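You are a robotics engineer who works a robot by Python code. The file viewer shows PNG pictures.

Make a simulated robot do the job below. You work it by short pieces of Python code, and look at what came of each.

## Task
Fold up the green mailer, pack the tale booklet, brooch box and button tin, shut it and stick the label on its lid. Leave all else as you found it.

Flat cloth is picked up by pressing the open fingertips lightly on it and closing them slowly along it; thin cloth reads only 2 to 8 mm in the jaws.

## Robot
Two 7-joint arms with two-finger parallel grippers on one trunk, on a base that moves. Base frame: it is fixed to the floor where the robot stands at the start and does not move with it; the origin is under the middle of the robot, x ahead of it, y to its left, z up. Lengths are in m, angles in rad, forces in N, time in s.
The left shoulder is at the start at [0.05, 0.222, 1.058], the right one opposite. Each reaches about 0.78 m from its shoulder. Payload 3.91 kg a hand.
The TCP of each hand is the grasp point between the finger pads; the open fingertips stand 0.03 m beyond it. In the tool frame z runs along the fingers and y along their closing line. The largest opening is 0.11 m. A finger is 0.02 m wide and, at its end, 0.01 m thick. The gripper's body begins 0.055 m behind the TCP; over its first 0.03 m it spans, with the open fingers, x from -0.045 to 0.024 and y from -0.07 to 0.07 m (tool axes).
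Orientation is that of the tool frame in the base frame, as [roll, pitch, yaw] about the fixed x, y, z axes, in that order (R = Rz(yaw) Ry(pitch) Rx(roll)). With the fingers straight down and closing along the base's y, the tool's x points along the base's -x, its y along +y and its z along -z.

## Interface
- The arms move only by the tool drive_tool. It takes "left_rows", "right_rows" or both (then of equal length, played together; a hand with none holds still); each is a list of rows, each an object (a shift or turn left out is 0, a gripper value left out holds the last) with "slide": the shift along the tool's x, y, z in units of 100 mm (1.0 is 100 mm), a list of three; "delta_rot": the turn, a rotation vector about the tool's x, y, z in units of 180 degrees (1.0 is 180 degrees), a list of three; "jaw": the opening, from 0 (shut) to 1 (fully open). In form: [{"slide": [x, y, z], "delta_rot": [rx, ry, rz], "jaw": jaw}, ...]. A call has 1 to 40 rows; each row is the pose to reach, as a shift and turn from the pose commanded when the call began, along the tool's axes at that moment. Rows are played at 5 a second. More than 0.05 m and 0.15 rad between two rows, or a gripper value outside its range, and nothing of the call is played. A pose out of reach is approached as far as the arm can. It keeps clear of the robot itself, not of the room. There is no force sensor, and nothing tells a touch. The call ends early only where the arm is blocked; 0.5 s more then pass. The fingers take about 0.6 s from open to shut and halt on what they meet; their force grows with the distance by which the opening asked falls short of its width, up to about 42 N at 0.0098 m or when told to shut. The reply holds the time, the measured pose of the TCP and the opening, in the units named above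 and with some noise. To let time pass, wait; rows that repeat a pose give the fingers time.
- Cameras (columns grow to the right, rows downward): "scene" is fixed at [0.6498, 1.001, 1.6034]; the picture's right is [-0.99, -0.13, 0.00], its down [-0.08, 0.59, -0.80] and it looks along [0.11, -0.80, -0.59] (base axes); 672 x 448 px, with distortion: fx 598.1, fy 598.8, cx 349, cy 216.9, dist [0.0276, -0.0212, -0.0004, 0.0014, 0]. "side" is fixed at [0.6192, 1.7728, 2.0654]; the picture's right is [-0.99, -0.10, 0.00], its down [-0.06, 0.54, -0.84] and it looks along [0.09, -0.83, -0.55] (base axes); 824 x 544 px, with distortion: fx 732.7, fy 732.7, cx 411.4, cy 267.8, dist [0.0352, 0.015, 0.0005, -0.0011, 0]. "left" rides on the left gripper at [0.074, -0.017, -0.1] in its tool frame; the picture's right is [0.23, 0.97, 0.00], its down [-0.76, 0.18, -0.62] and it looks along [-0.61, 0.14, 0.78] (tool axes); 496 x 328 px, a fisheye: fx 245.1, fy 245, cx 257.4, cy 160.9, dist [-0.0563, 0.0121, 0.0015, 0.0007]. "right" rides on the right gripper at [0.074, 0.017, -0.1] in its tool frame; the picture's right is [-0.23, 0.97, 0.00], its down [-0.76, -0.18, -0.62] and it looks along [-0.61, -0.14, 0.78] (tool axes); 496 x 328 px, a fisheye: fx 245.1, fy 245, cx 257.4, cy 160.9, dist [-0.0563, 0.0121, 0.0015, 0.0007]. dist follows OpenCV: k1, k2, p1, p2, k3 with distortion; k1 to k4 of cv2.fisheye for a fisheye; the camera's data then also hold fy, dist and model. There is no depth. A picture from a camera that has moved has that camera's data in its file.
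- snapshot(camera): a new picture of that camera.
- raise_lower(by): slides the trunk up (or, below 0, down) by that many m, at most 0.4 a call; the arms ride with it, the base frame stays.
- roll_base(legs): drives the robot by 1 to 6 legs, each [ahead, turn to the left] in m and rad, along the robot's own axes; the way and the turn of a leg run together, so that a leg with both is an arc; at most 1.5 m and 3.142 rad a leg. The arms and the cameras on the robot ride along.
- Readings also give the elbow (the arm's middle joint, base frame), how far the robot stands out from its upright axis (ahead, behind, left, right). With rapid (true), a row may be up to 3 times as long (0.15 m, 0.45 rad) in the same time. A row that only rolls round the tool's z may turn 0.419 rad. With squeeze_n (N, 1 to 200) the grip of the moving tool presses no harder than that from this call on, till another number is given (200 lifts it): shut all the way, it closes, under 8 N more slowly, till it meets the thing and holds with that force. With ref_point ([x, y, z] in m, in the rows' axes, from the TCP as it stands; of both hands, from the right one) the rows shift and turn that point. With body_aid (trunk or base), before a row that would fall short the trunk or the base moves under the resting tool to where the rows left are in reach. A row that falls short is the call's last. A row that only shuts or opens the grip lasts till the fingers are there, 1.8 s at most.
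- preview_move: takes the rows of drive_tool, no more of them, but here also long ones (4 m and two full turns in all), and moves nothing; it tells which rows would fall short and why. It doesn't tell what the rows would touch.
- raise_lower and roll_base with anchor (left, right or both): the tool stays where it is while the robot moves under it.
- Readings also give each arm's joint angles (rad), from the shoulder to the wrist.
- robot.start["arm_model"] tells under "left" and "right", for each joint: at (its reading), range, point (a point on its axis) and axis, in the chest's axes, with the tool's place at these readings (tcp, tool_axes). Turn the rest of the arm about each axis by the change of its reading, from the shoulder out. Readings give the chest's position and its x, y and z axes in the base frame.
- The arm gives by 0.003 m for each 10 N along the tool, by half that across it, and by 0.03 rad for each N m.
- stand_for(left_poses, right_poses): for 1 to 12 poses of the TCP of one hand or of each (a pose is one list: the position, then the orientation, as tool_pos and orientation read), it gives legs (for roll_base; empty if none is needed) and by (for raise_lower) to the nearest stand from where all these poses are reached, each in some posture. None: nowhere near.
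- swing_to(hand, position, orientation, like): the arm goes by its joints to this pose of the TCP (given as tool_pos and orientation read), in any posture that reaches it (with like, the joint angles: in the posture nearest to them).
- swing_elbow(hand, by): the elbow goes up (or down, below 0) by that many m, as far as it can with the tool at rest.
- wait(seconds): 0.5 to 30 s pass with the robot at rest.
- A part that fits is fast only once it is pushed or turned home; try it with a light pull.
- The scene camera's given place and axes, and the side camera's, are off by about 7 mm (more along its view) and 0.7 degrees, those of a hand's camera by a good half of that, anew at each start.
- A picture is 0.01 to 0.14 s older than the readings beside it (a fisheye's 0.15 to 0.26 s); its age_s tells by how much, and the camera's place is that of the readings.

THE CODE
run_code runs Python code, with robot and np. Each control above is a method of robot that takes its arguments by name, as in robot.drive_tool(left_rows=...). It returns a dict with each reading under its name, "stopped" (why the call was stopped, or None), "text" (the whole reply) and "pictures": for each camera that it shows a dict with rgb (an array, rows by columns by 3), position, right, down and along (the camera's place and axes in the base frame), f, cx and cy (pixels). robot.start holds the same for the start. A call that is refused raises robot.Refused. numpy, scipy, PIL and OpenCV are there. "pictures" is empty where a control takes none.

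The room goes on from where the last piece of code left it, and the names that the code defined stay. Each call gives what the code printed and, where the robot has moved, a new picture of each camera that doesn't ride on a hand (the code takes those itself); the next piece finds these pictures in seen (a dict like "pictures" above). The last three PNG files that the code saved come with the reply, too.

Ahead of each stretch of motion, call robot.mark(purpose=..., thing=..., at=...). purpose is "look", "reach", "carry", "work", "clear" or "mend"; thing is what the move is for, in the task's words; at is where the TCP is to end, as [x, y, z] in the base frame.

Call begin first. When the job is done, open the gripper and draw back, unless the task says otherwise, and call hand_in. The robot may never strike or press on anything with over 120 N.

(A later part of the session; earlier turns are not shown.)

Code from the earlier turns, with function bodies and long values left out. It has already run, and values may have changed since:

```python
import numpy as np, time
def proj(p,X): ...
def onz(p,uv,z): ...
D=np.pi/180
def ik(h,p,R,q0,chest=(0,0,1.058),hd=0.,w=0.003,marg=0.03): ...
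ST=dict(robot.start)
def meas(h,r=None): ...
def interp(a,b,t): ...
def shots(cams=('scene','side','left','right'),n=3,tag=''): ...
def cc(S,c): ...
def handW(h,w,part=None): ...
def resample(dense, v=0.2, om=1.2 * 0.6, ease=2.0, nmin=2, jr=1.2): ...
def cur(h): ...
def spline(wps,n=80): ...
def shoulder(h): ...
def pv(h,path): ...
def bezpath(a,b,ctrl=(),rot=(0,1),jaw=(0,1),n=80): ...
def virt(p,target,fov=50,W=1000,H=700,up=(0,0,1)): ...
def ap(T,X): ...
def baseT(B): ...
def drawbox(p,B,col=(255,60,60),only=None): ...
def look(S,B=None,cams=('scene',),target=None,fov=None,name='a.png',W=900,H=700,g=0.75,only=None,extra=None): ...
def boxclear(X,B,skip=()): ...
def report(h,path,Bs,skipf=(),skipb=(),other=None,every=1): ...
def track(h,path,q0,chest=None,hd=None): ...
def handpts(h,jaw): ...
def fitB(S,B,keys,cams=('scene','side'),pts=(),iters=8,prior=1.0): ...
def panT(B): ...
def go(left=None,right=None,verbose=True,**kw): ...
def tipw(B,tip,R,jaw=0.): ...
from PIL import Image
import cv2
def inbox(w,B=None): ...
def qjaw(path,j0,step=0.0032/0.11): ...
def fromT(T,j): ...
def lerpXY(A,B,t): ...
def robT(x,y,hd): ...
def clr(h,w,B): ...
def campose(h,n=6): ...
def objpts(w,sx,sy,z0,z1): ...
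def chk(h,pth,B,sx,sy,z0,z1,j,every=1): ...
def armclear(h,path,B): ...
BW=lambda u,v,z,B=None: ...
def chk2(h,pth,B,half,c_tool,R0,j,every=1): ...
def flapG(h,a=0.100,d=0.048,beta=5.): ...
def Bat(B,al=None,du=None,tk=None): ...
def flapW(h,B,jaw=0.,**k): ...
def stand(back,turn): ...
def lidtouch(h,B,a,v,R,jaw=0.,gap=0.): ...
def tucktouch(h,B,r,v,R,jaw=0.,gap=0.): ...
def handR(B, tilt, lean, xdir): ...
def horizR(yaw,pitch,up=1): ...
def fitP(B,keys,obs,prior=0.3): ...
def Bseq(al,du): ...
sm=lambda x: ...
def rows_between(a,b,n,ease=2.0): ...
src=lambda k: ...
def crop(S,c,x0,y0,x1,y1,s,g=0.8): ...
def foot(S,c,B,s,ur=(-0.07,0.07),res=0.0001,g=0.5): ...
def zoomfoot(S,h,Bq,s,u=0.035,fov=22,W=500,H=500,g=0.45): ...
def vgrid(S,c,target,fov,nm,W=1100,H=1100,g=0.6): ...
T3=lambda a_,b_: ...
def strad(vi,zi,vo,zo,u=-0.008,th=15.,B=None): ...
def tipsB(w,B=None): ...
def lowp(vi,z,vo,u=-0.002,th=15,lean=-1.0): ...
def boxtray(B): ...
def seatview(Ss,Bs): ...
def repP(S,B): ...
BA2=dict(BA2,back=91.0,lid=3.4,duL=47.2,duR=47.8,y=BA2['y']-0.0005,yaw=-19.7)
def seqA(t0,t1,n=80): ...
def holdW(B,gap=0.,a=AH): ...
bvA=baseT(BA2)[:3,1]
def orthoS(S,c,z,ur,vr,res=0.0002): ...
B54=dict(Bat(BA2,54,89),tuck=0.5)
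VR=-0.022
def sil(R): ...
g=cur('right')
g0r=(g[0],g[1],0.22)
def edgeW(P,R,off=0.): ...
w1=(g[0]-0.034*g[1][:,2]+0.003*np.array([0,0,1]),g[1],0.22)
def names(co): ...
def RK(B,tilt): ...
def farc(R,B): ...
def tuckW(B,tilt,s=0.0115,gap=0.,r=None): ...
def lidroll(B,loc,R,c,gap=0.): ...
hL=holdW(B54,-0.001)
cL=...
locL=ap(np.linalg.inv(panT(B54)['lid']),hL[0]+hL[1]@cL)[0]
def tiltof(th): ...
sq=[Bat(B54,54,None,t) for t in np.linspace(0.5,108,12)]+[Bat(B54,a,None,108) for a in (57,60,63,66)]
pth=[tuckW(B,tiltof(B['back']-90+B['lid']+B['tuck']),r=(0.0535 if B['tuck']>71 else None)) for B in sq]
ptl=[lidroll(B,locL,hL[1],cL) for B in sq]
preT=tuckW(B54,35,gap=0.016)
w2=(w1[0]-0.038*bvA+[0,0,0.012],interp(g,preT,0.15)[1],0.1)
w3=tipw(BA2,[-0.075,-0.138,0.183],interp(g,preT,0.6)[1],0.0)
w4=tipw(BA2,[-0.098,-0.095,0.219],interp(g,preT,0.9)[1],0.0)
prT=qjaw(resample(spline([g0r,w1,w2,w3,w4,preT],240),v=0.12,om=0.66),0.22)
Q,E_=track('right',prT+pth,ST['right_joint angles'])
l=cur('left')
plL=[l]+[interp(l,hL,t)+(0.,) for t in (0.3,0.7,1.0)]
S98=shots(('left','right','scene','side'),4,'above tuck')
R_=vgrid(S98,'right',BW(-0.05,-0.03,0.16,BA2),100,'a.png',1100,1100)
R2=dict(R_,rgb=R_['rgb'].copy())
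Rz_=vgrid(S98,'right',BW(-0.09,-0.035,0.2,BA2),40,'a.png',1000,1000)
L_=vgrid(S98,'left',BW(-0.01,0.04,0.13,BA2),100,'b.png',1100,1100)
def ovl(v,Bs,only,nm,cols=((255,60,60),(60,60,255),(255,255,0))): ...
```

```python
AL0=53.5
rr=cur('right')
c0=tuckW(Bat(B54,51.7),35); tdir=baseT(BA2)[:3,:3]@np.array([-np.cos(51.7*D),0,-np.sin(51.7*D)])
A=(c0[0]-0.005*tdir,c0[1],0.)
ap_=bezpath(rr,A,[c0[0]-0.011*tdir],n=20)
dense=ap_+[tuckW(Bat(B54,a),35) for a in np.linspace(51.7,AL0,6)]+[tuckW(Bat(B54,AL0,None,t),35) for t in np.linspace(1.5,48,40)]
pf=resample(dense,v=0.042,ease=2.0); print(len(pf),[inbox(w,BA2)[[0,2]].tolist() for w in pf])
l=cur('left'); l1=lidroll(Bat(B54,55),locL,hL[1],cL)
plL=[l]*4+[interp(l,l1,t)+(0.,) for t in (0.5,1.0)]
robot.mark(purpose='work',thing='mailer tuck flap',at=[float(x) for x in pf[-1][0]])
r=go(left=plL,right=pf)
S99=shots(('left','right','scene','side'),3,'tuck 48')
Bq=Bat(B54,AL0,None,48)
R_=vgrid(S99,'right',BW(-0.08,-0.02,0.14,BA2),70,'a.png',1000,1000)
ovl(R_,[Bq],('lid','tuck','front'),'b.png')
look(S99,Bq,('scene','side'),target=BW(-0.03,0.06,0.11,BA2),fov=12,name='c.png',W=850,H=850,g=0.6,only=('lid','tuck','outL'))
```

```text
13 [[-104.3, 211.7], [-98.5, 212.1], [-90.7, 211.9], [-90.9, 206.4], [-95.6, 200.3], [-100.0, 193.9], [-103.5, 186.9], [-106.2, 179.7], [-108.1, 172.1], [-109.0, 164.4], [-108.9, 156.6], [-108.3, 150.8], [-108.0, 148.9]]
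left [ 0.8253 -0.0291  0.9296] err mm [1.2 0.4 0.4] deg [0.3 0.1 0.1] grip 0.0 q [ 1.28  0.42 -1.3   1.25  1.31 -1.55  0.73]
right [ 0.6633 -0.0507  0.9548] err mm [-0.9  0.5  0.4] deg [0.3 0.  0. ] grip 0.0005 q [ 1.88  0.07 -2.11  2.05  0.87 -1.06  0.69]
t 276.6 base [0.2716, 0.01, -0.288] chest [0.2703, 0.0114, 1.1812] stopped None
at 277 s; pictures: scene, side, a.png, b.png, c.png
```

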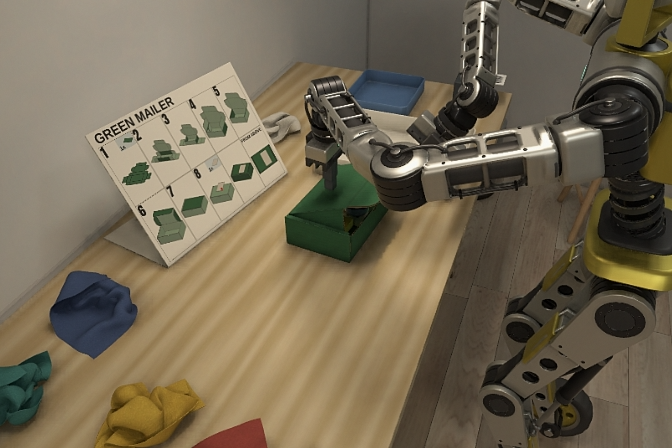

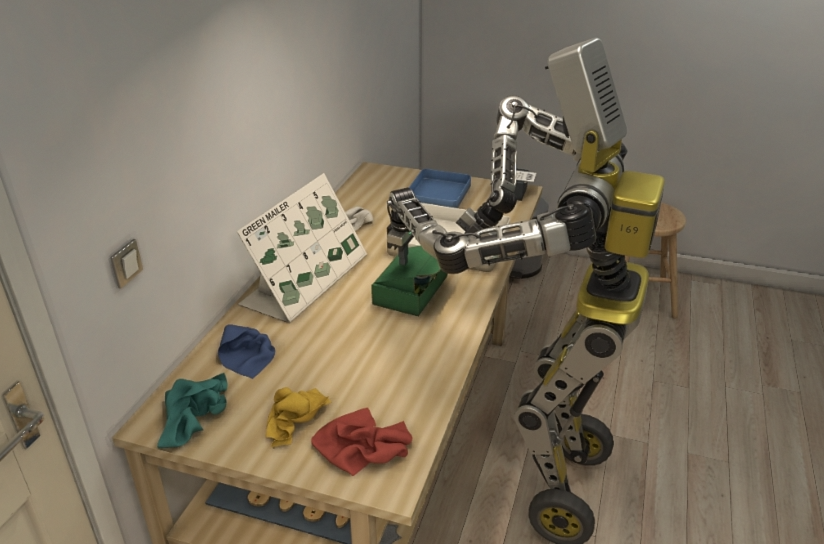

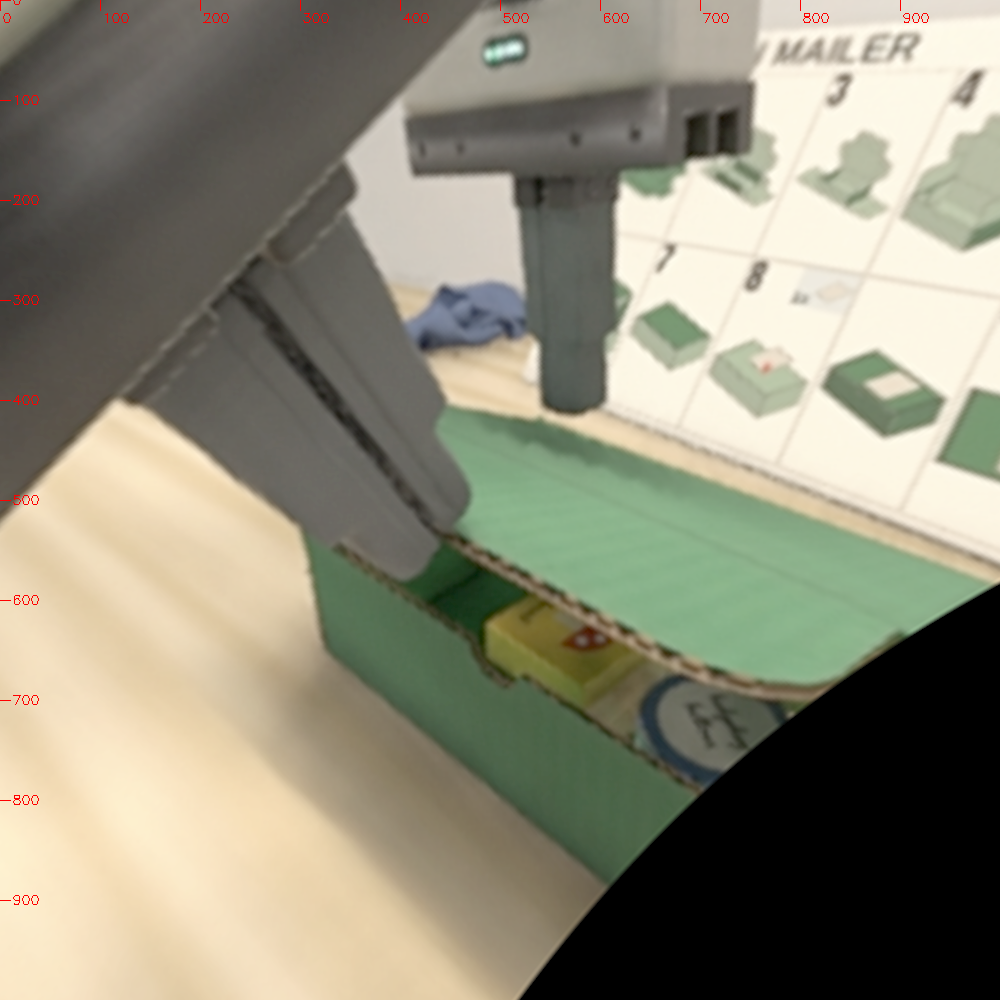

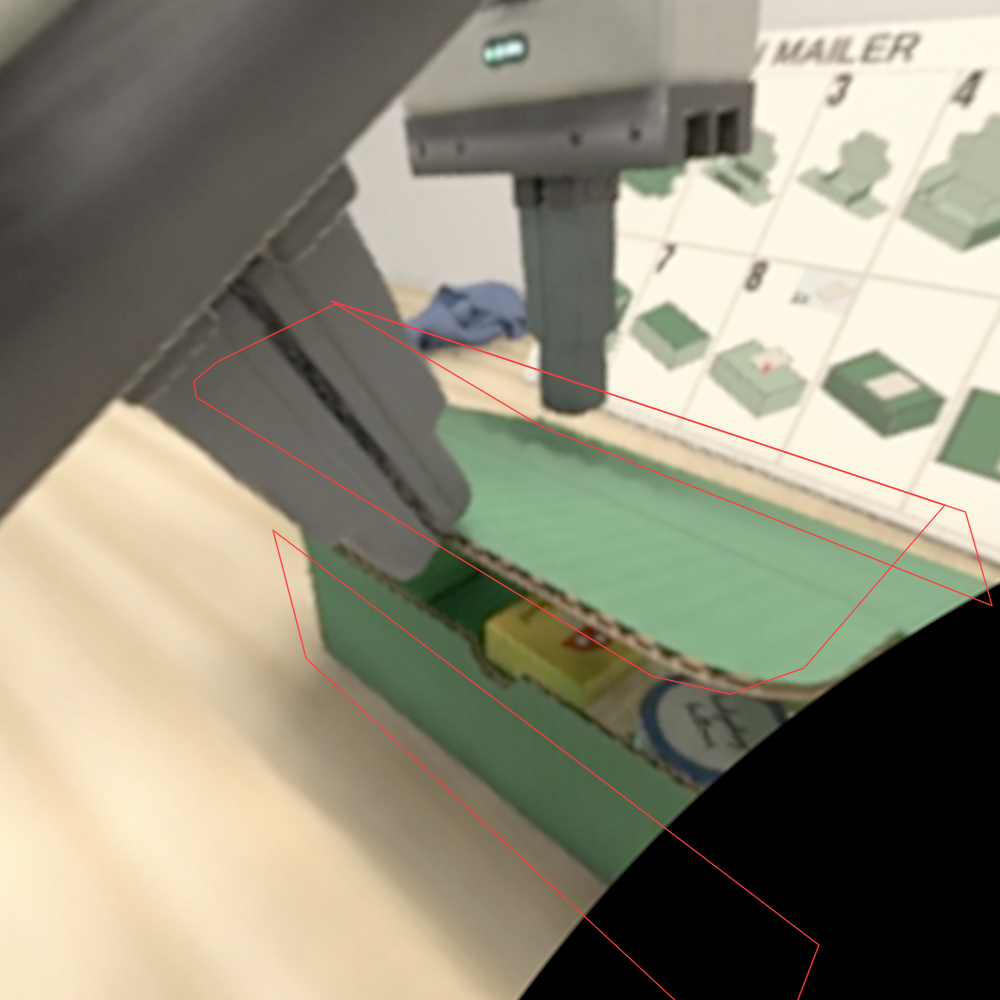

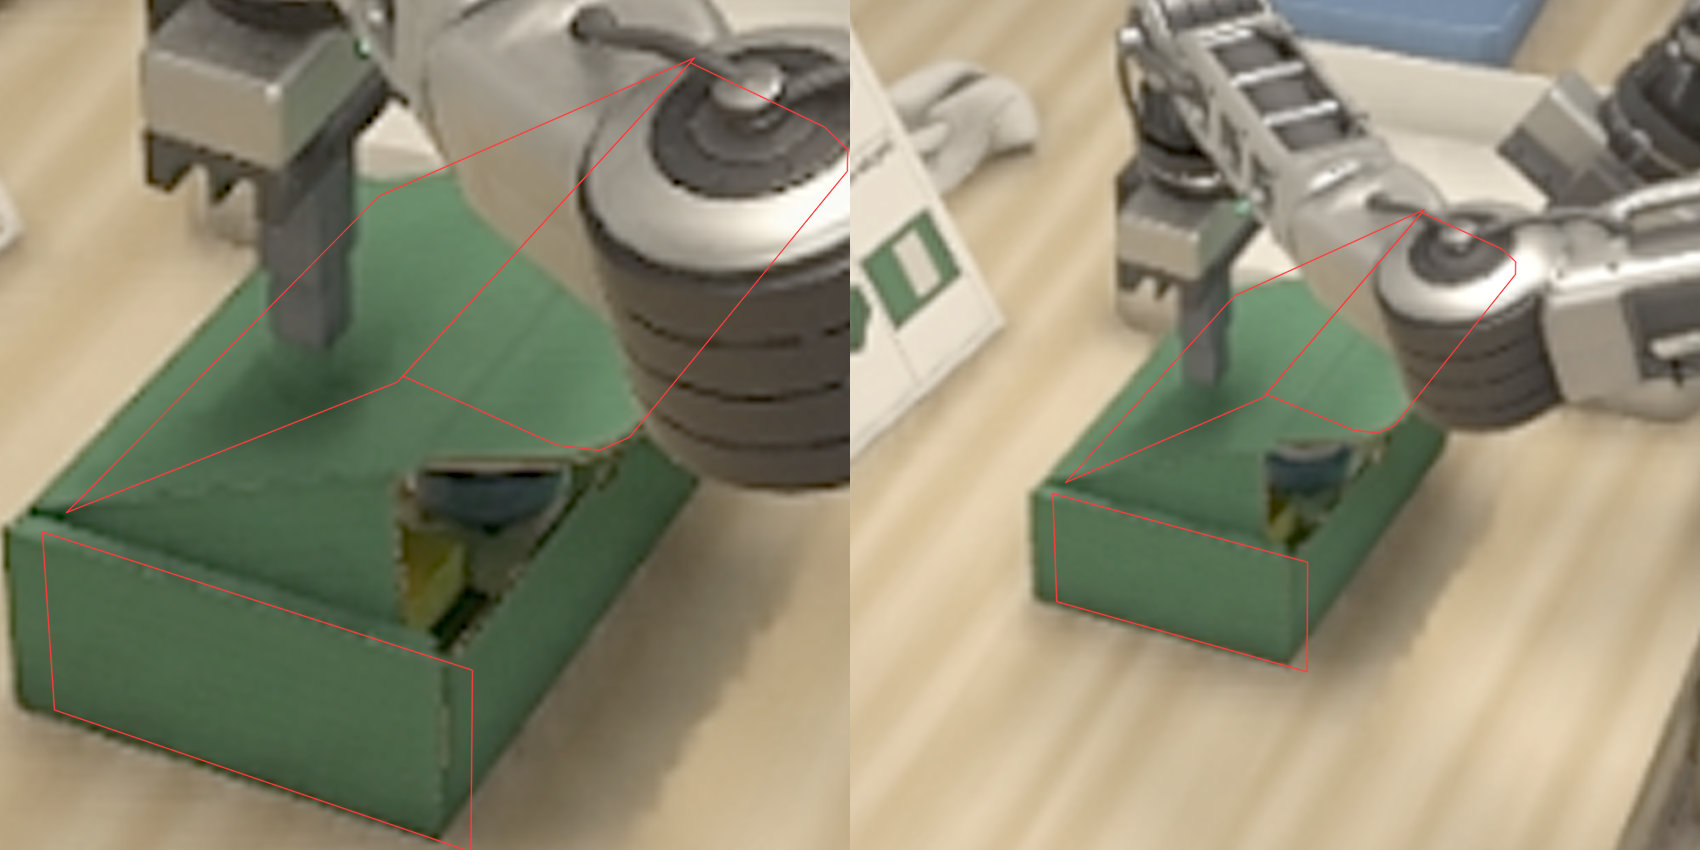

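```python
o=baseT(BA2)[:3,:3]@np.array([0.016,0,0])
BC=dict(Bat(B54,68,89,3),x=BA2['x']+o[0],y=BA2['y']+o[1],yaw=-17.5)
BC=fitB(S99,BC,['x','y','yaw','lid','tuck'])
print(boxtray(BC))
ovl(R_,[BC],('lid','tuck','front','back'),'a.png')
L_=vgrid(S99,'left',BW(0.0,0.02,0.10,BA2),100,'b.png',1100,1100); ovl(L_,[BC],('lid','tuck','spL','spR','back'),'b.png')
look(S99,BC,('scene','side'),target=BW(-0.0,0.02,0.08,BA2),fov=16,name='c.png',W=850,H=850,g=0.6,only=('lid','tuck','outL'))
```

```text
{'x': (0.8047, 0.0004), 'y': (-0.0706, 0.0004), 'yaw': (-18.1, 0.3), 'lid': (67.0, 14.0), 'tuck': (3.0, 14.0)}
0.03579547686152279
at 277 s; pictures: a.png, b.png, c.png
```

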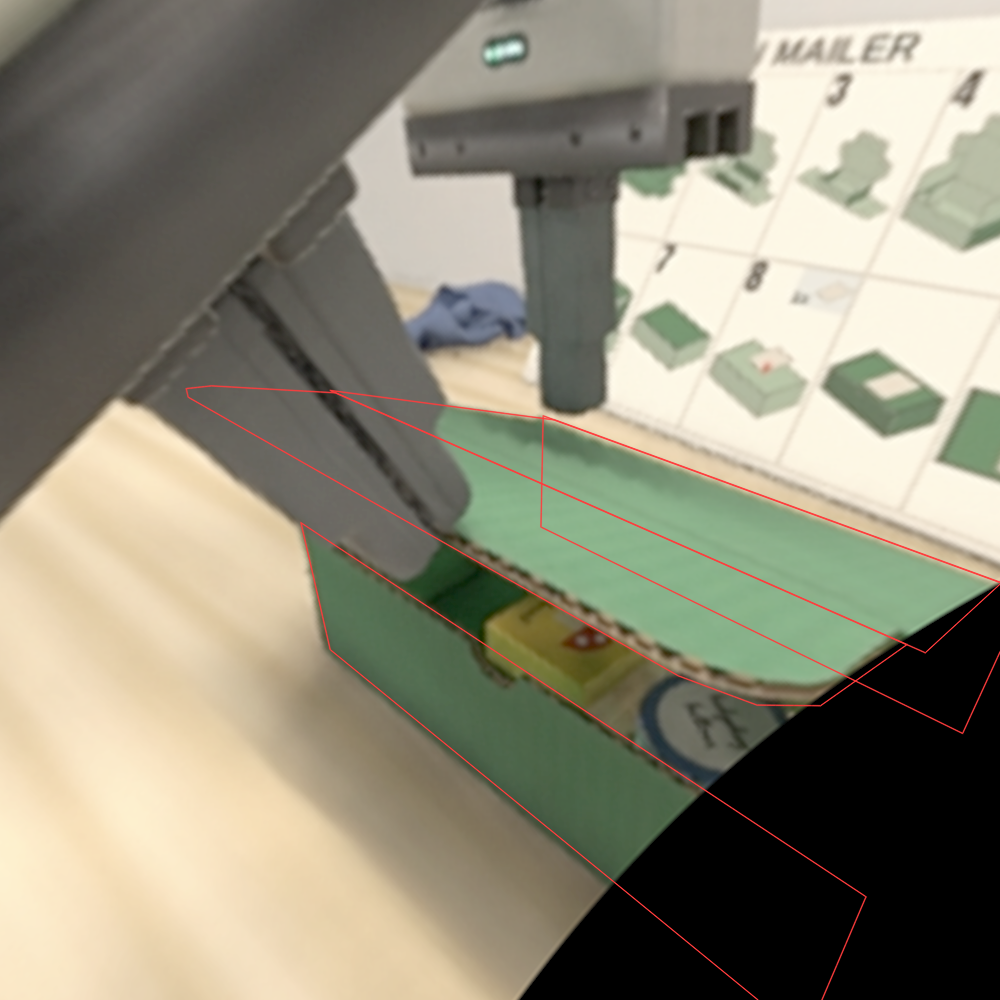

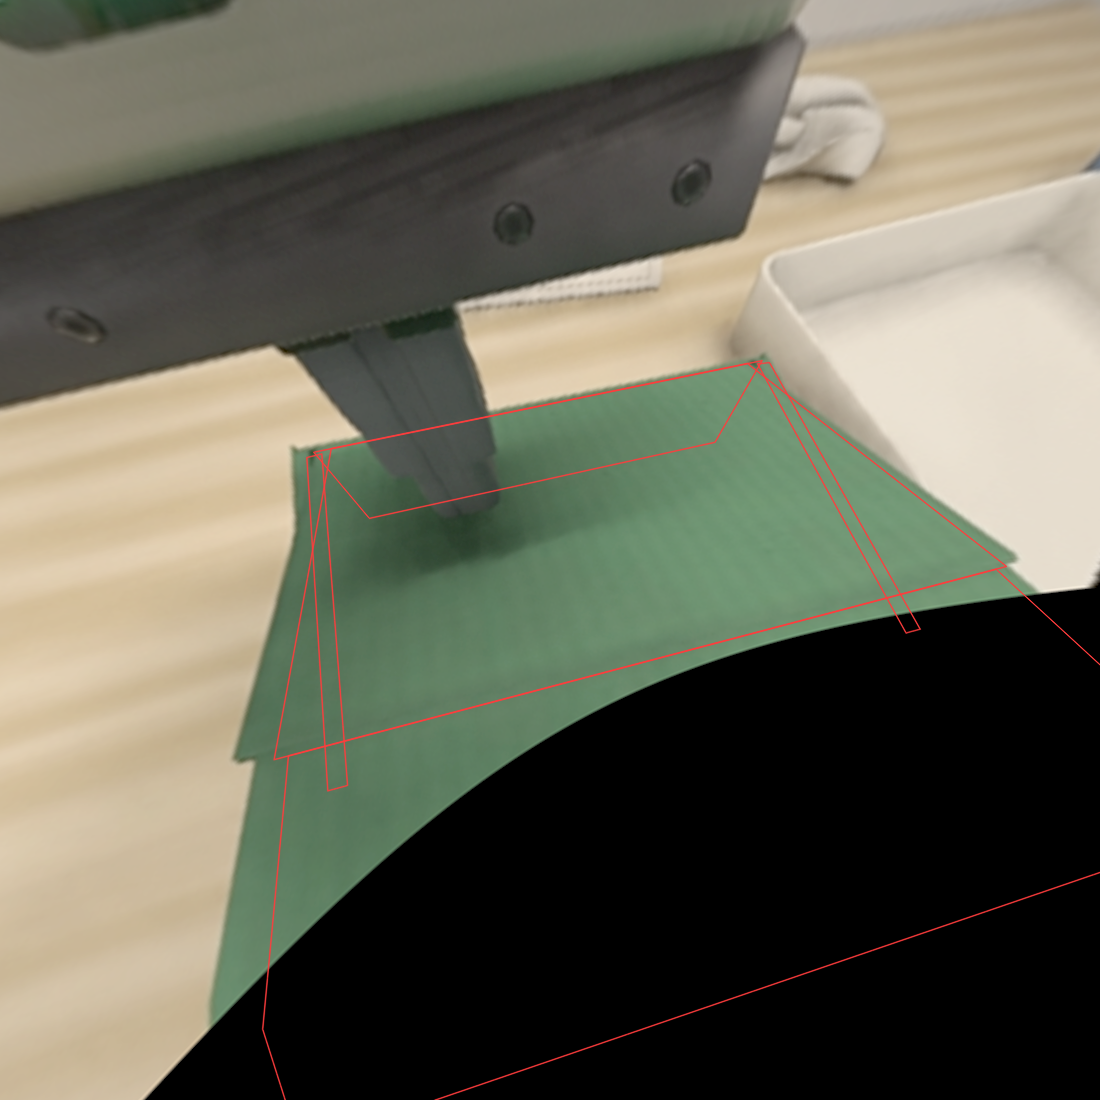

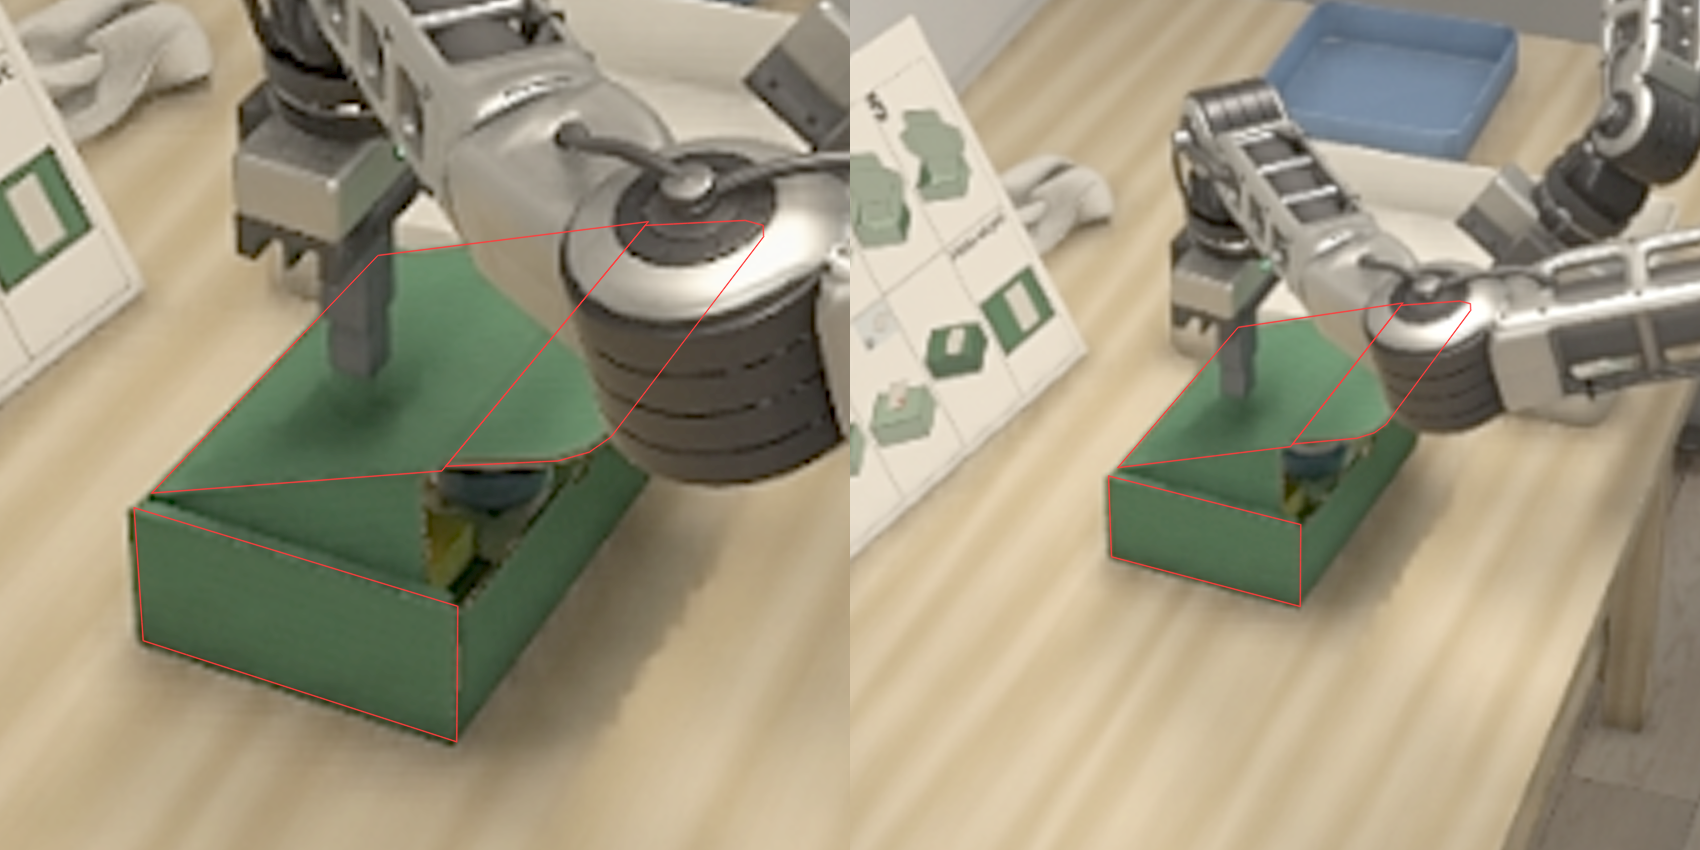

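```python
Lq=vgrid(S99,'left',BW(0.03,0.02,0.09,BC),90,'a.png',1300,1100)
Rq=vgrid(S99,'right',BW(-0.075,-0.02,0.11,BC),62,'b.png',1200,1100)
Rs=vgrid(S99,'right',meas('right')[0]+0.03*meas('right')[1][:,2],24,'c.png',900,900)
im=Rs['rgb'].copy(); p_,R__=meas('right')
for y_ in(-0.01,0,0.01):
    uv=proj(Rs,p_+R__@np.array([0.01,y_,0.03]))[0]; cv2.circle(im,tuple(int(x) for x in uv),4,(255,0,0),-1)
Image.fromarray(im).save('c.png')
```

```text
at 277 s; pictures: a.png, b.png, c.png
```

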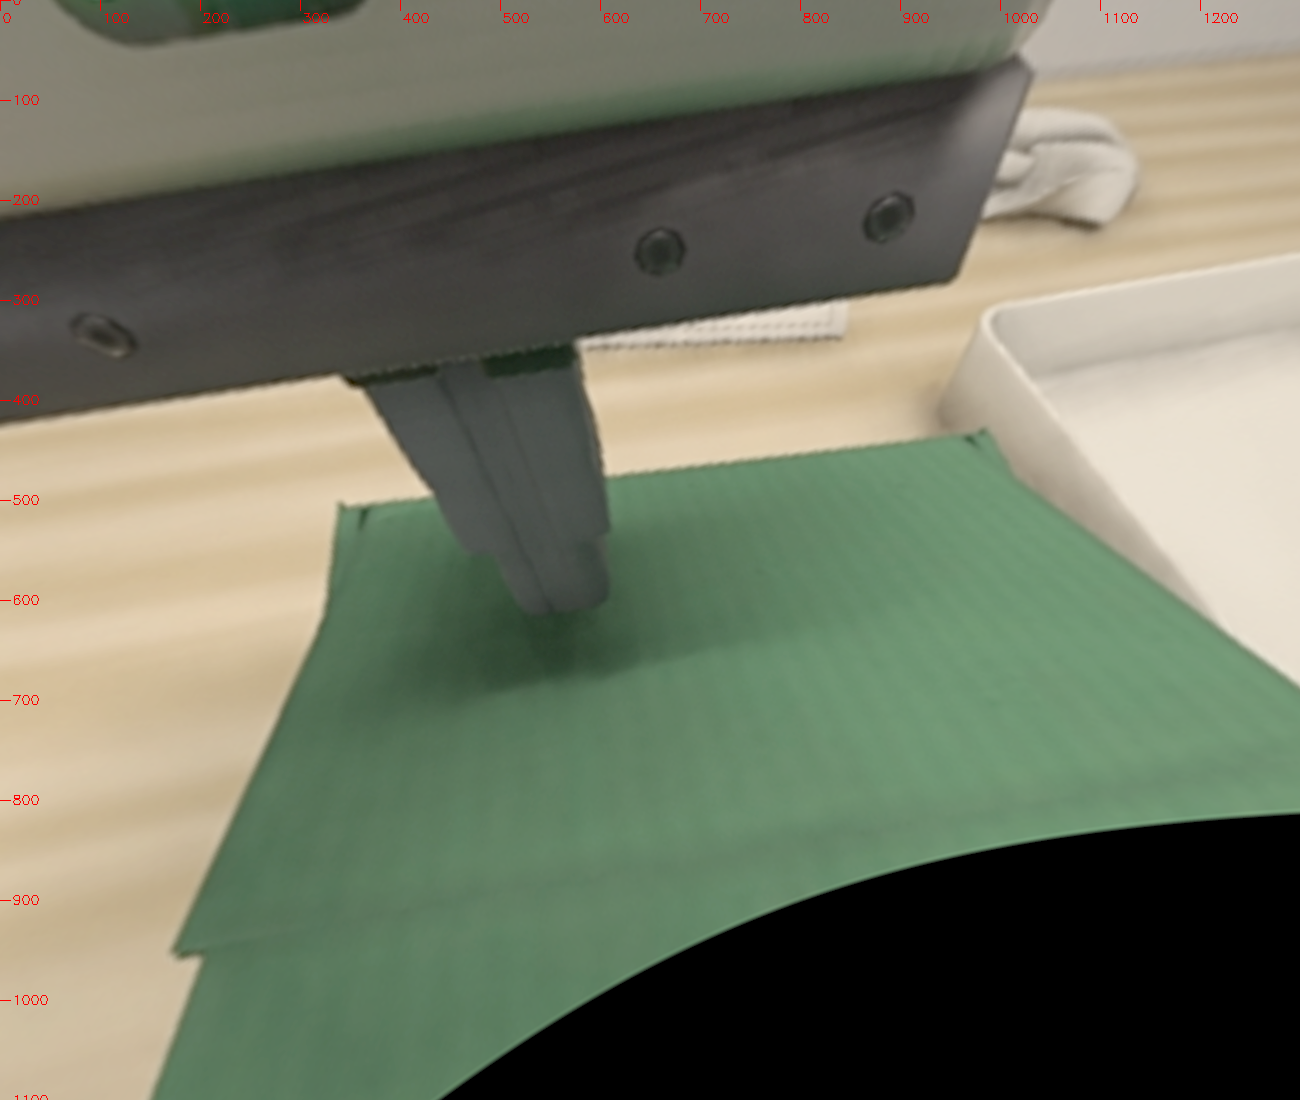

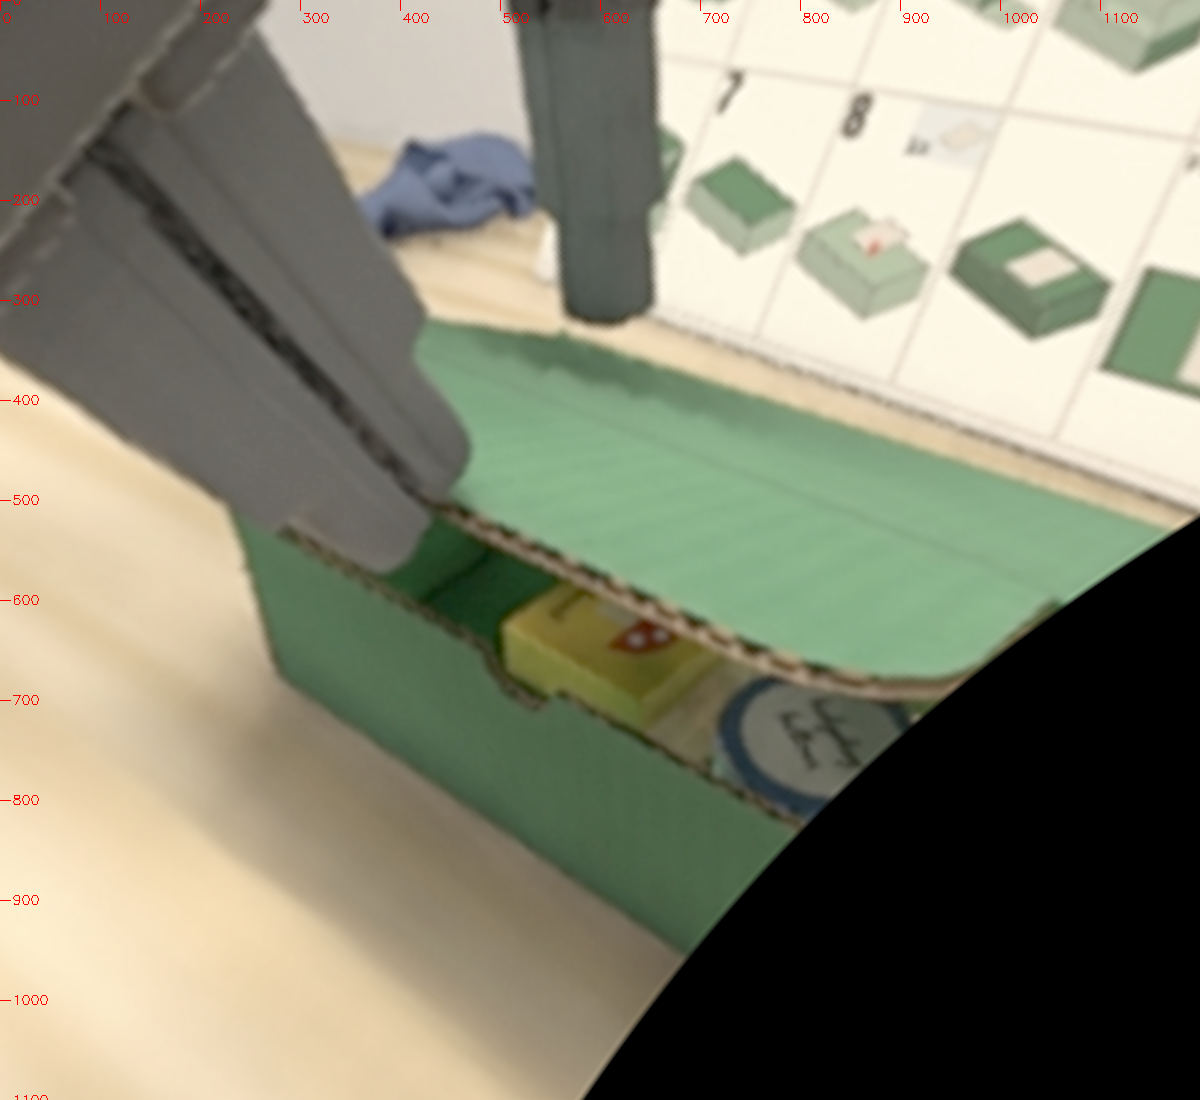

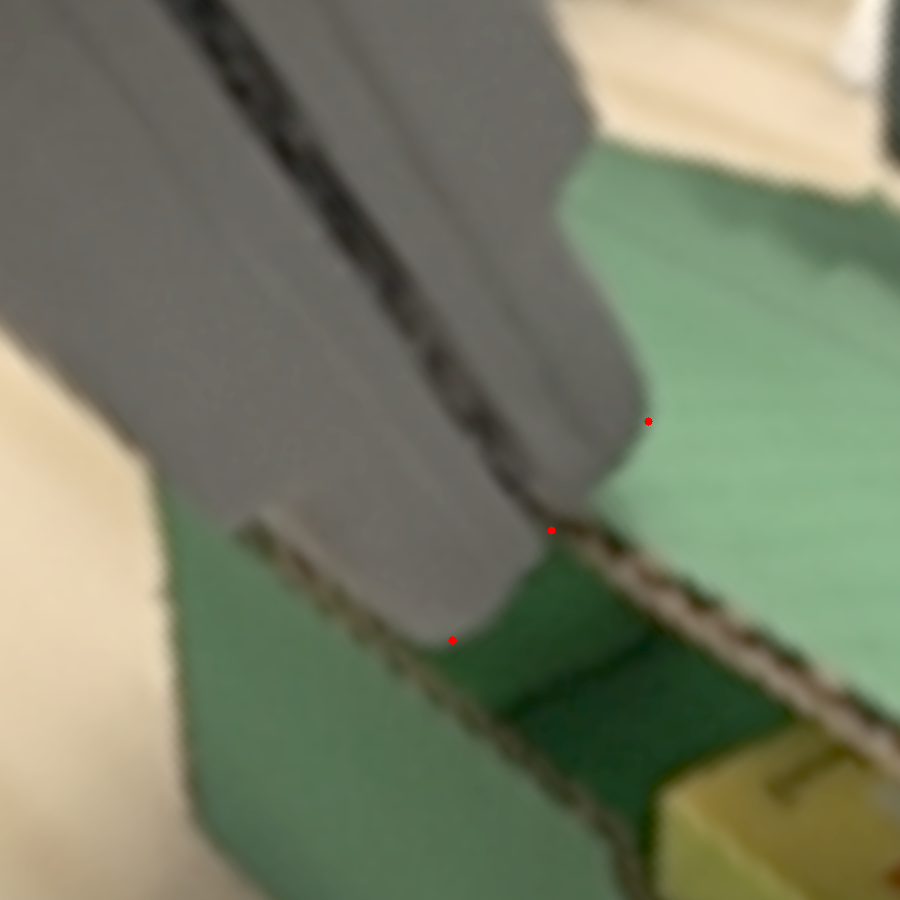

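```python
L98=virt(cc(S98,'left'),BW(-0.01,0.04,0.13,BA2),100,1100,1100,(0,0,1))
def inB(X,B): return (ap(np.linalg.inv(baseT(B)),X)*1e3).round(1)
zt=BA2['z']+0.0725
a98=onz(L98,np.array([(414,411),(918,467)],float),zt); a99=onz(Lq,np.array([(341,503),(986,429)],float),zt)
print(inB(a98,BA2),inB(a99,BA2),inB(a99,BC))
obs=[(Lq,(341,503),'back',(146.5,113.5,-1.15)),(Lq,(986,429),'back',(146.5,-113.5,-1.15)),(Lq,(174,949),'lid',(290.5,106.5,-1.15)),(Lq,(203,957),'tuck',(292,101,-1.15)),
     (Rq,(279,676),'front',(-73,113.5,-1.15)),(Rq,(1052,600),'tuck',(292,-101,-1.15)),(Rq,(562,333),'back',(146.5,113.5,-1.15))]
BC2=fitP(BC,['x','y','yaw','lid'],obs,prior=0.3)
ovl(Rq,[BC2],('lid','tuck','front'),'a.png')
p_,R__=meas('right'); print('seam',inB(p_+R__@np.array([0.01,0,0.03]),BC2),'tip',inB(ap(panT(BC2)['tuck'],[0.3555,0,0]),BC2))
print(inbox(cur('left'),BC2),boxtray(BC2))
```

```text
[[  75.   117.7   72.5]
 [  75.5 -118.2   72.5]] [[  87.9  122.5   72.5]
 [  92.6 -113.4   72.5]] [[  77.1  121.    72.5]
 [  75.2 -115.    72.5]]
{'x': 0.8047, 'y': -0.0671, 'yaw': -18.6, 'lid': 65.6}
[[14.0, 6.0], [-6.0, 8.0], [6.0, 3.0], [9.0, -0.0], [-6.0, -3.0], [-10.0, -13.0], [-1.0, -10.0]]
seam [[-121.2  -31.7  147.1]] tip [[-121.3    0.   151.7]]
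[  7.4  39.2 117.5] 0.03857081718579014
at 277 s; pictures: a.png
```

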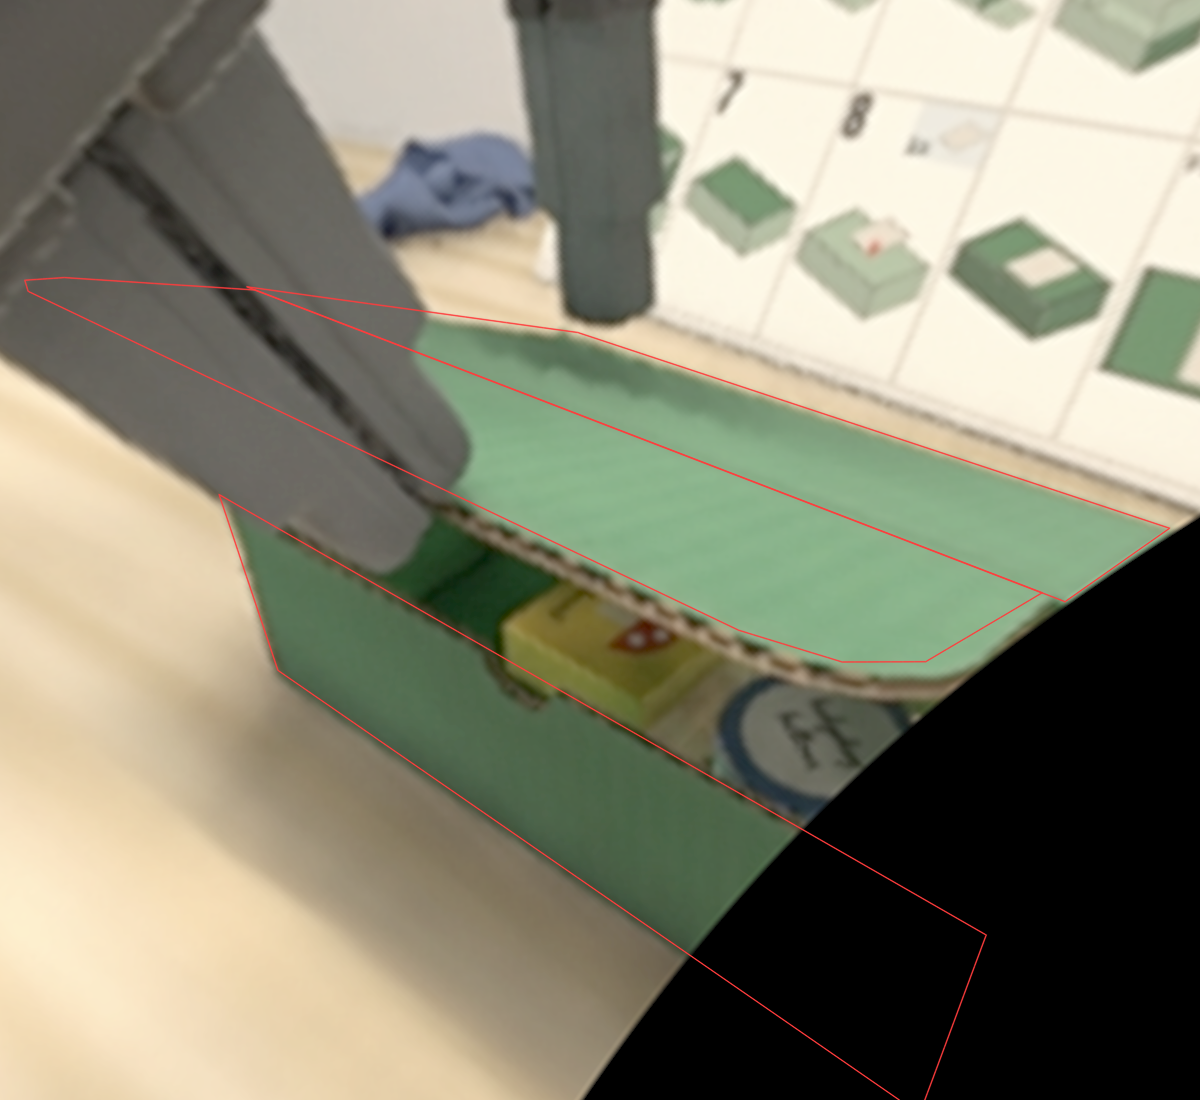

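```python
o=baseT(BA2)[:3,:3]@np.array([0.015,0.0035,0])
BC3=dict(Bat(BA2,66.6,89,6),x=BA2['x']+o[0],y=BA2['y']+o[1],yaw=-18.68); print(BC3['x'],BC3['y'])
hp=handpts('left',0.); F_=np.vstack([hp['f1'],hp['f2']])
for z0 in (0.02,0.0,-0.02,-0.045): m=(F_[:,2]>z0)&(F_[:,2]<=z0+0.011); print(z0,F_[m].min(0).round(4),F_[m].max(0).round(4))
RB=handR(BC3,3,16,[-1,0,0])
def backW(B,gap,z=0.056,v=-0.028): return tipw(B,[0.0728+0.00115+0.0105+0.0008+gap,v,z],RB,0.)
l=cur('left'); bk=backW(BC3,-0.0005)
w1=tipw(BC3,[0.055,0.005,0.108],interp(l,bk,0.5)[1],0.); w2=backW(BC3,0.006,0.080); w3=backW(BC3,0.005,0.059)
pb=resample(spline([l,w1,w2,w3,bk],200),v=0.10,om=0.6); print(len(pb))
report('left',pb,BC3,other=[cur('right')]); report('left',[bk],Bat(BC3,48,None,50))
Q,E_=track('left',pb,ST['left_joint angles']); print(Q[-1].round(2),E_.max()); pv('left',pb)
print(armclear('left',[bk],Bat(BC3,48,None,30)))
for k in range(len(pb)): print(inbox(pb[k],BC3),end=' ')
```

```text
0.8068116445923297 -0.06700562933330692
0.02 [-0.01  -0.01   0.023] [0.01 0.01 0.03]
0.0 [-0.01  -0.015  0.002] [0.01  0.015 0.009]
-0.02 [-0.01   -0.015  -0.0181] [ 0.01    0.015  -0.0114]
-0.045 [-0.01   -0.015  -0.0416] [ 0.01    0.015  -0.0349]
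10
 0 fing lid 10 body lid 77 table 117 tray 194 wr 0.50 hand 52
 1 fing lid 13 body lid 80 table 116 tray 185 wr 0.51 hand 58
 2 fing lid 17 body lid 81 table 113 tray 174 wr 0.53 hand 68
 3 fing lid 18 body lid 81 table 109 tray 161 wr 0.54 hand 79
 4 fing lid 18 body lid 79 table 103 tray 148 wr 0.56 hand 91
 5 fing lid 17 body lid 75 table 96 tray 134 wr 0.57 hand 103
 6 fing lid 12 body lid 68 table 85 tray 120 wr 0.59 hand 115
 7 fing back 6 body lid 53 table 68 tray 114 wr 0.59 hand 109
 8 fing back 3 body lid 40 table 55 tray 114 wr 0.59 hand 102
 9 fing back 0 body lid 37 table 54 tray 115 wr 0.59 hand 98
 0 fing back 0 body lid 17 table 54 tray 115 wr 0.59
[ 1.31 -0.13 -1.2   0.14  1.41 -1.27  0.17] 0.0032273697167644116
preview: left hand would fall short: row 8, 9 (row 8: joint 4 at its end (1 is at the shoulder); short by 0.009 m and 0.017 rad; another posture of the arm reaches the last pose; with body_aid the robot looks for a place from which the rows are in reach)
[('tuck', 117)]
[  9.3  36.  117.4] [ 21.1  28.8 116.5] [ 36.3  18.8 113.5] [ 50.9   8.2 109.4] [ 64.6  -3.1 104.1] [ 77.2 -14.4  97. ] [ 88.4 -24.9  87.1] [ 91.1 -28.   70.3] [ 89.  -28.   57.4] [ 84.8 -28.   56. ]
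at 277 s; pictures: scene, side
```

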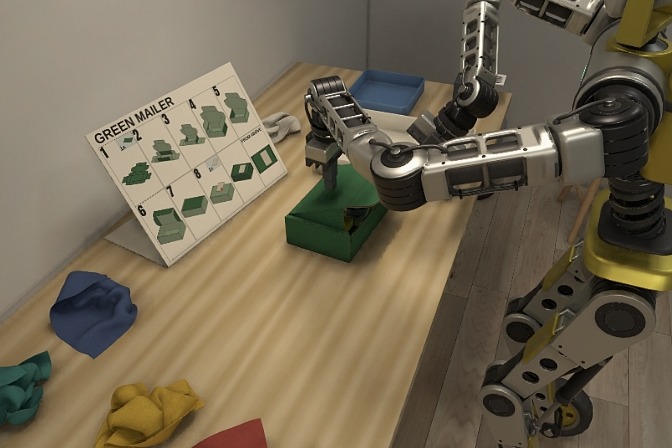

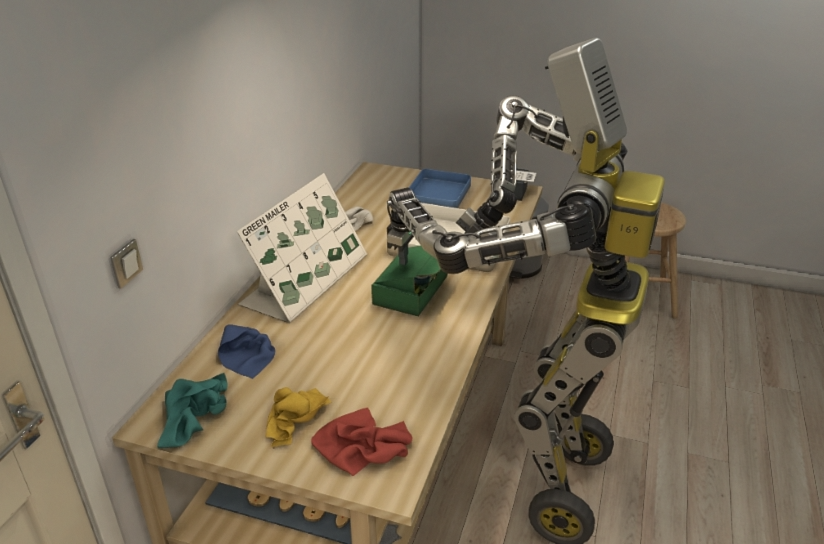

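```python
def backW(B,R,gap,z=0.059,v=-0.024,jaw=0.):
    w=tipw(B,[0.1,v,z],R,jaw); Tb_=baseT(B); hp=handpts('left',jaw); Fx=np.vstack([hp['f1'],hp['f2']])
    # densify finger edges
    X=ap(np.linalg.inv(Tb_),Fx@R.T+w[0]); 
    ed=[]
    for sx in(-1,1):
        for sy in(-1,1):
            zz=np.linspace(0.03,0.008,45); ed.append(np.c_[np.full(45,sx*0.01),np.full(45,sy*(0.01+jaw*0.055)),zz])
    X=ap(np.linalg.inv(Tb_),np.vstack(ed)@R.T+w[0]); m=X[:,2]<0.0725
    return (w[0]+Tb_[:3,0]*(0.0742+gap-X[m,0].min()),R,jaw)
Bt=Bat(BC3,50,None,50); res=[]
for roll_ in (0,-25,-45,25,45):
  for tilt in (3,8,13):
    for lean in (16,26):
        R=handR(BC3,tilt,lean,[-np.cos(roll_*D),np.sin(roll_*D),0]); w=backW(BC3,R,0.005)
        cb=min(boxclear(handW('left',w,('body',)),Bt).values()); q,e=ik('left',w[0],w[1],ST['left_joint angles'],ST['chest position'],-0.288)
        print(roll_,tilt,lean,'clear',int(cb*1e3),'wr',round(float(np.linalg.norm(w[0]-0.19*w[1][:,2]-shoulder('left'))),3),q.round(2),round(e,4))
```

```text
0 3 16 clear 28 wr 0.591 [ 1.31 -0.11 -1.2   0.17  1.41 -1.27  0.18] 0.0039
0 3 26 clear 20 wr 0.591 [ 1.28 -0.05 -1.1   0.18  1.51 -1.26  0.07] 0.0036
0 8 16 clear 16 wr 0.576 [ 1.25  0.05 -1.24  0.52  1.35 -1.22  0.38] 0.0002
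0 8 26 clear 13 wr 0.576 [ 1.21  0.1  -1.13  0.51  1.46 -1.19  0.25] 0.0003
0 13 16 clear 5 wr 0.561 [ 1.21  0.14 -1.26  0.73  1.29 -1.15  0.51] 0.0001
0 13 26 clear 3 wr 0.562 [ 1.16  0.18 -1.15  0.71  1.41 -1.11  0.38] 0.0001
-25 3 16 clear 21 wr 0.594 [ 1.32 -0.12 -1.2   0.16  1.4  -1.26  0.59] 0.0061
-25 3 26 clear 12 wr 0.594 [ 1.29 -0.06 -1.1   0.16  1.51 -1.25  0.45] 0.0057
-25 8 16 clear 14 wr 0.578 [ 1.26  0.02 -1.22  0.47  1.35 -1.22  0.77] 0.0002
-25 8 26 clear 6 wr 0.579 [ 1.22  0.07 -1.12  0.46  1.46 -1.19  0.62] 0.0003
-25 13 16 clear 7 wr 0.563 [ 1.21  0.12 -1.24  0.7   1.27 -1.15  0.91] 0.0001
-25 13 26 clear 0 wr 0.565 [ 1.17  0.17 -1.14  0.68  1.4  -1.11  0.75] 0.0001
-45 3 16 clear 17 wr 0.595 [ 1.32 -0.12 -1.19  0.15  1.4  -1.26  0.93] 0.0067
-45 3 26 clear 10 wr 0.595 [ 1.29 -0.06 -1.1   0.15  1.5  -1.25  0.78] 0.0063
-45 8 16 clear 9 wr 0.579 [ 1.26  0.01 -1.21  0.45  1.34 -1.22  1.09] 0.0002
-45 8 26 clear 3 wr 0.58 [ 1.22  0.06 -1.12  0.44  1.46 -1.19  0.92] 0.0002
-45 13 16 clear 2 wr 0.564 [ 1.21  0.12 -1.22  0.69  1.26 -1.16  1.23] 0.0001
-45 13 26 clear 0 wr 0.565 [ 1.17  0.16 -1.13  0.67  1.4  -1.12  1.05] 0.0001
25 3 16 clear 25 wr 0.594 [ 1.32 -0.11 -1.2   0.16  1.41 -1.26 -0.25] 0.006
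25 3 26 clear 16 wr 0.594 [ 1.29 -0.06 -1.1   0.16  1.51 -1.25 -0.34] 0.0055
25 8 16 clear 14 wr 0.578 [ 1.26  0.03 -1.24  0.48  1.37 -1.21 -0.08] 0.0003
25 8 26 clear 6 wr 0.578 [ 1.22  0.08 -1.13  0.47  1.47 -1.19 -0.18] 0.0004
25 13 16 clear 2 wr 0.563 [ 1.23  0.13 -1.28  0.71  1.31 -1.14  0.06] 0.0002
25 13 26 clear 0 wr 0.564 [ 1.17  0.18 -1.16  0.69  1.42 -1.11 -0.05] 0.0002
45 3 16 clear 26 wr 0.595 [ 1.32 -0.11 -1.21  0.16  1.41 -1.26 -0.6 ] 0.0067
45 3 26 clear 17 wr 0.595 [ 1.29 -0.06 -1.1   0.16  1.51 -1.25 -0.68] 0.0063
45 8 16 clear 15 wr 0.579 [ 1.27  0.02 -1.25  0.46  1.38 -1.21 -0.45] 0.0004
45 8 26 clear 6 wr 0.58 [ 1.22  0.07 -1.13  0.45  1.47 -1.19 -0.54] 0.0004
45 13 16 clear 4 wr 0.564 [ 1.23  0.13 -1.29  0.69  1.32 -1.13 -0.32] 0.0002
45 13 26 clear 0 wr 0.565 [ 1.18  0.17 -1.17  0.68  1.43 -1.1  -0.43] 0.0002
at 277 s; pictures: none, as the robot has not moved
```

```python
RB=handR(BC3,9,16,[-1,0,0])
l=cur('left'); bk=backW(BC3,RB,-0.001,v=-0.026)
w1=tipw(BC3,[0.055,0.005,0.106],interp(l,bk,0.55)[1],0.); w2=backW(BC3,RB,0.005,v=-0.026); w2=(w2[0]+[0,0,0.019],RB,0.); w3=backW(BC3,RB,0.004,z=0.061,v=-0.026)
pb=resample(spline([l,w1,w2,w3,bk],200),v=0.09,om=0.6); print(len(pb))
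report('left',pb,BC3,other=[cur('right')])
for k in range(len(pb)): print(inbox(pb[k],BC3),end=' ')
t_=pv('left',pb)
if 'every row' in t_:
    robot.mark(purpose='mend',thing='mailer rear wall (backstop)',at=[float(x) for x in bk[0]])
    r=go(left=pb)
    S100=shots(('left','right','scene','side'),3,'backstop')
    Lq=vgrid(S100,'left',BW(0.06,-0.02,0.07,BC3),90,'a.png',1200,1000)
    look(S100,BC3,('scene','side'),target=BW(0.02,0.02,0.08,BC3),fov=16,name='c.png',W=850,H=850,g=0.6,only=('lid','tuck','outL'))
    Rq=vgrid(S100,'right',BW(-0.075,-0.02,0.11,BC),62,'b.png',1200,1100)
```

```text
10
 0 fing lid 10 body lid 77 table 117 tray 194 wr 0.50 hand 52
 1 fing lid 12 body lid 78 table 115 tray 186 wr 0.51 hand 56
 2 fing lid 15 body lid 77 table 112 tray 174 wr 0.52 hand 63
 3 fing lid 16 body lid 75 table 107 tray 162 wr 0.53 hand 73
 4 fing lid 16 body lid 73 table 101 tray 150 wr 0.54 hand 83
 5 fing lid 14 body lid 69 table 94 tray 137 wr 0.55 hand 94
 6 fing lid 10 body lid 63 table 85 tray 124 wr 0.56 hand 100
 7 fing back 7 body lid 49 table 70 tray 117 wr 0.57 hand 94
 8 fing back 3 body lid 37 table 57 tray 116 wr 0.57 hand 88
 9 fing back 0 body lid 34 table 56 tray 117 wr 0.57 hand 83
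[  9.1  36.1 117.3] [ 20.5  29.  115.9] [ 35.1  19.3 112.6] [ 49.3   9.3 108.1] [ 62.7  -1.1 102.7] [ 75.2 -11.4  95.9] [ 86.7 -21.3  87.1] [ 91.8 -26.   72.6] [ 89.9 -26.   60.2] [ 85.9 -26.   59. ] preview: every row is in reach
left [ 0.8791 -0.1085  0.8699] err mm [0.9 1.4 0.6] deg [-0.2 -0.2  0.2] grip 0.0 q [ 1.22  0.11 -1.21  0.67  1.29 -1.22  0.46]
right [ 0.6636 -0.051   0.9547] err mm [-0.6  0.2  0.3] deg [0.3 0.  0. ] grip 0.0005 q [ 1.88  0.07 -2.11  2.05  0.87 -1.06  0.68]
t 279.0 base [0.2716, 0.01, -0.288] chest [0.2705, 0.0114, 1.1812] stopped None
at 279 s; pictures: scene, side, a.png, c.png, b.png
```

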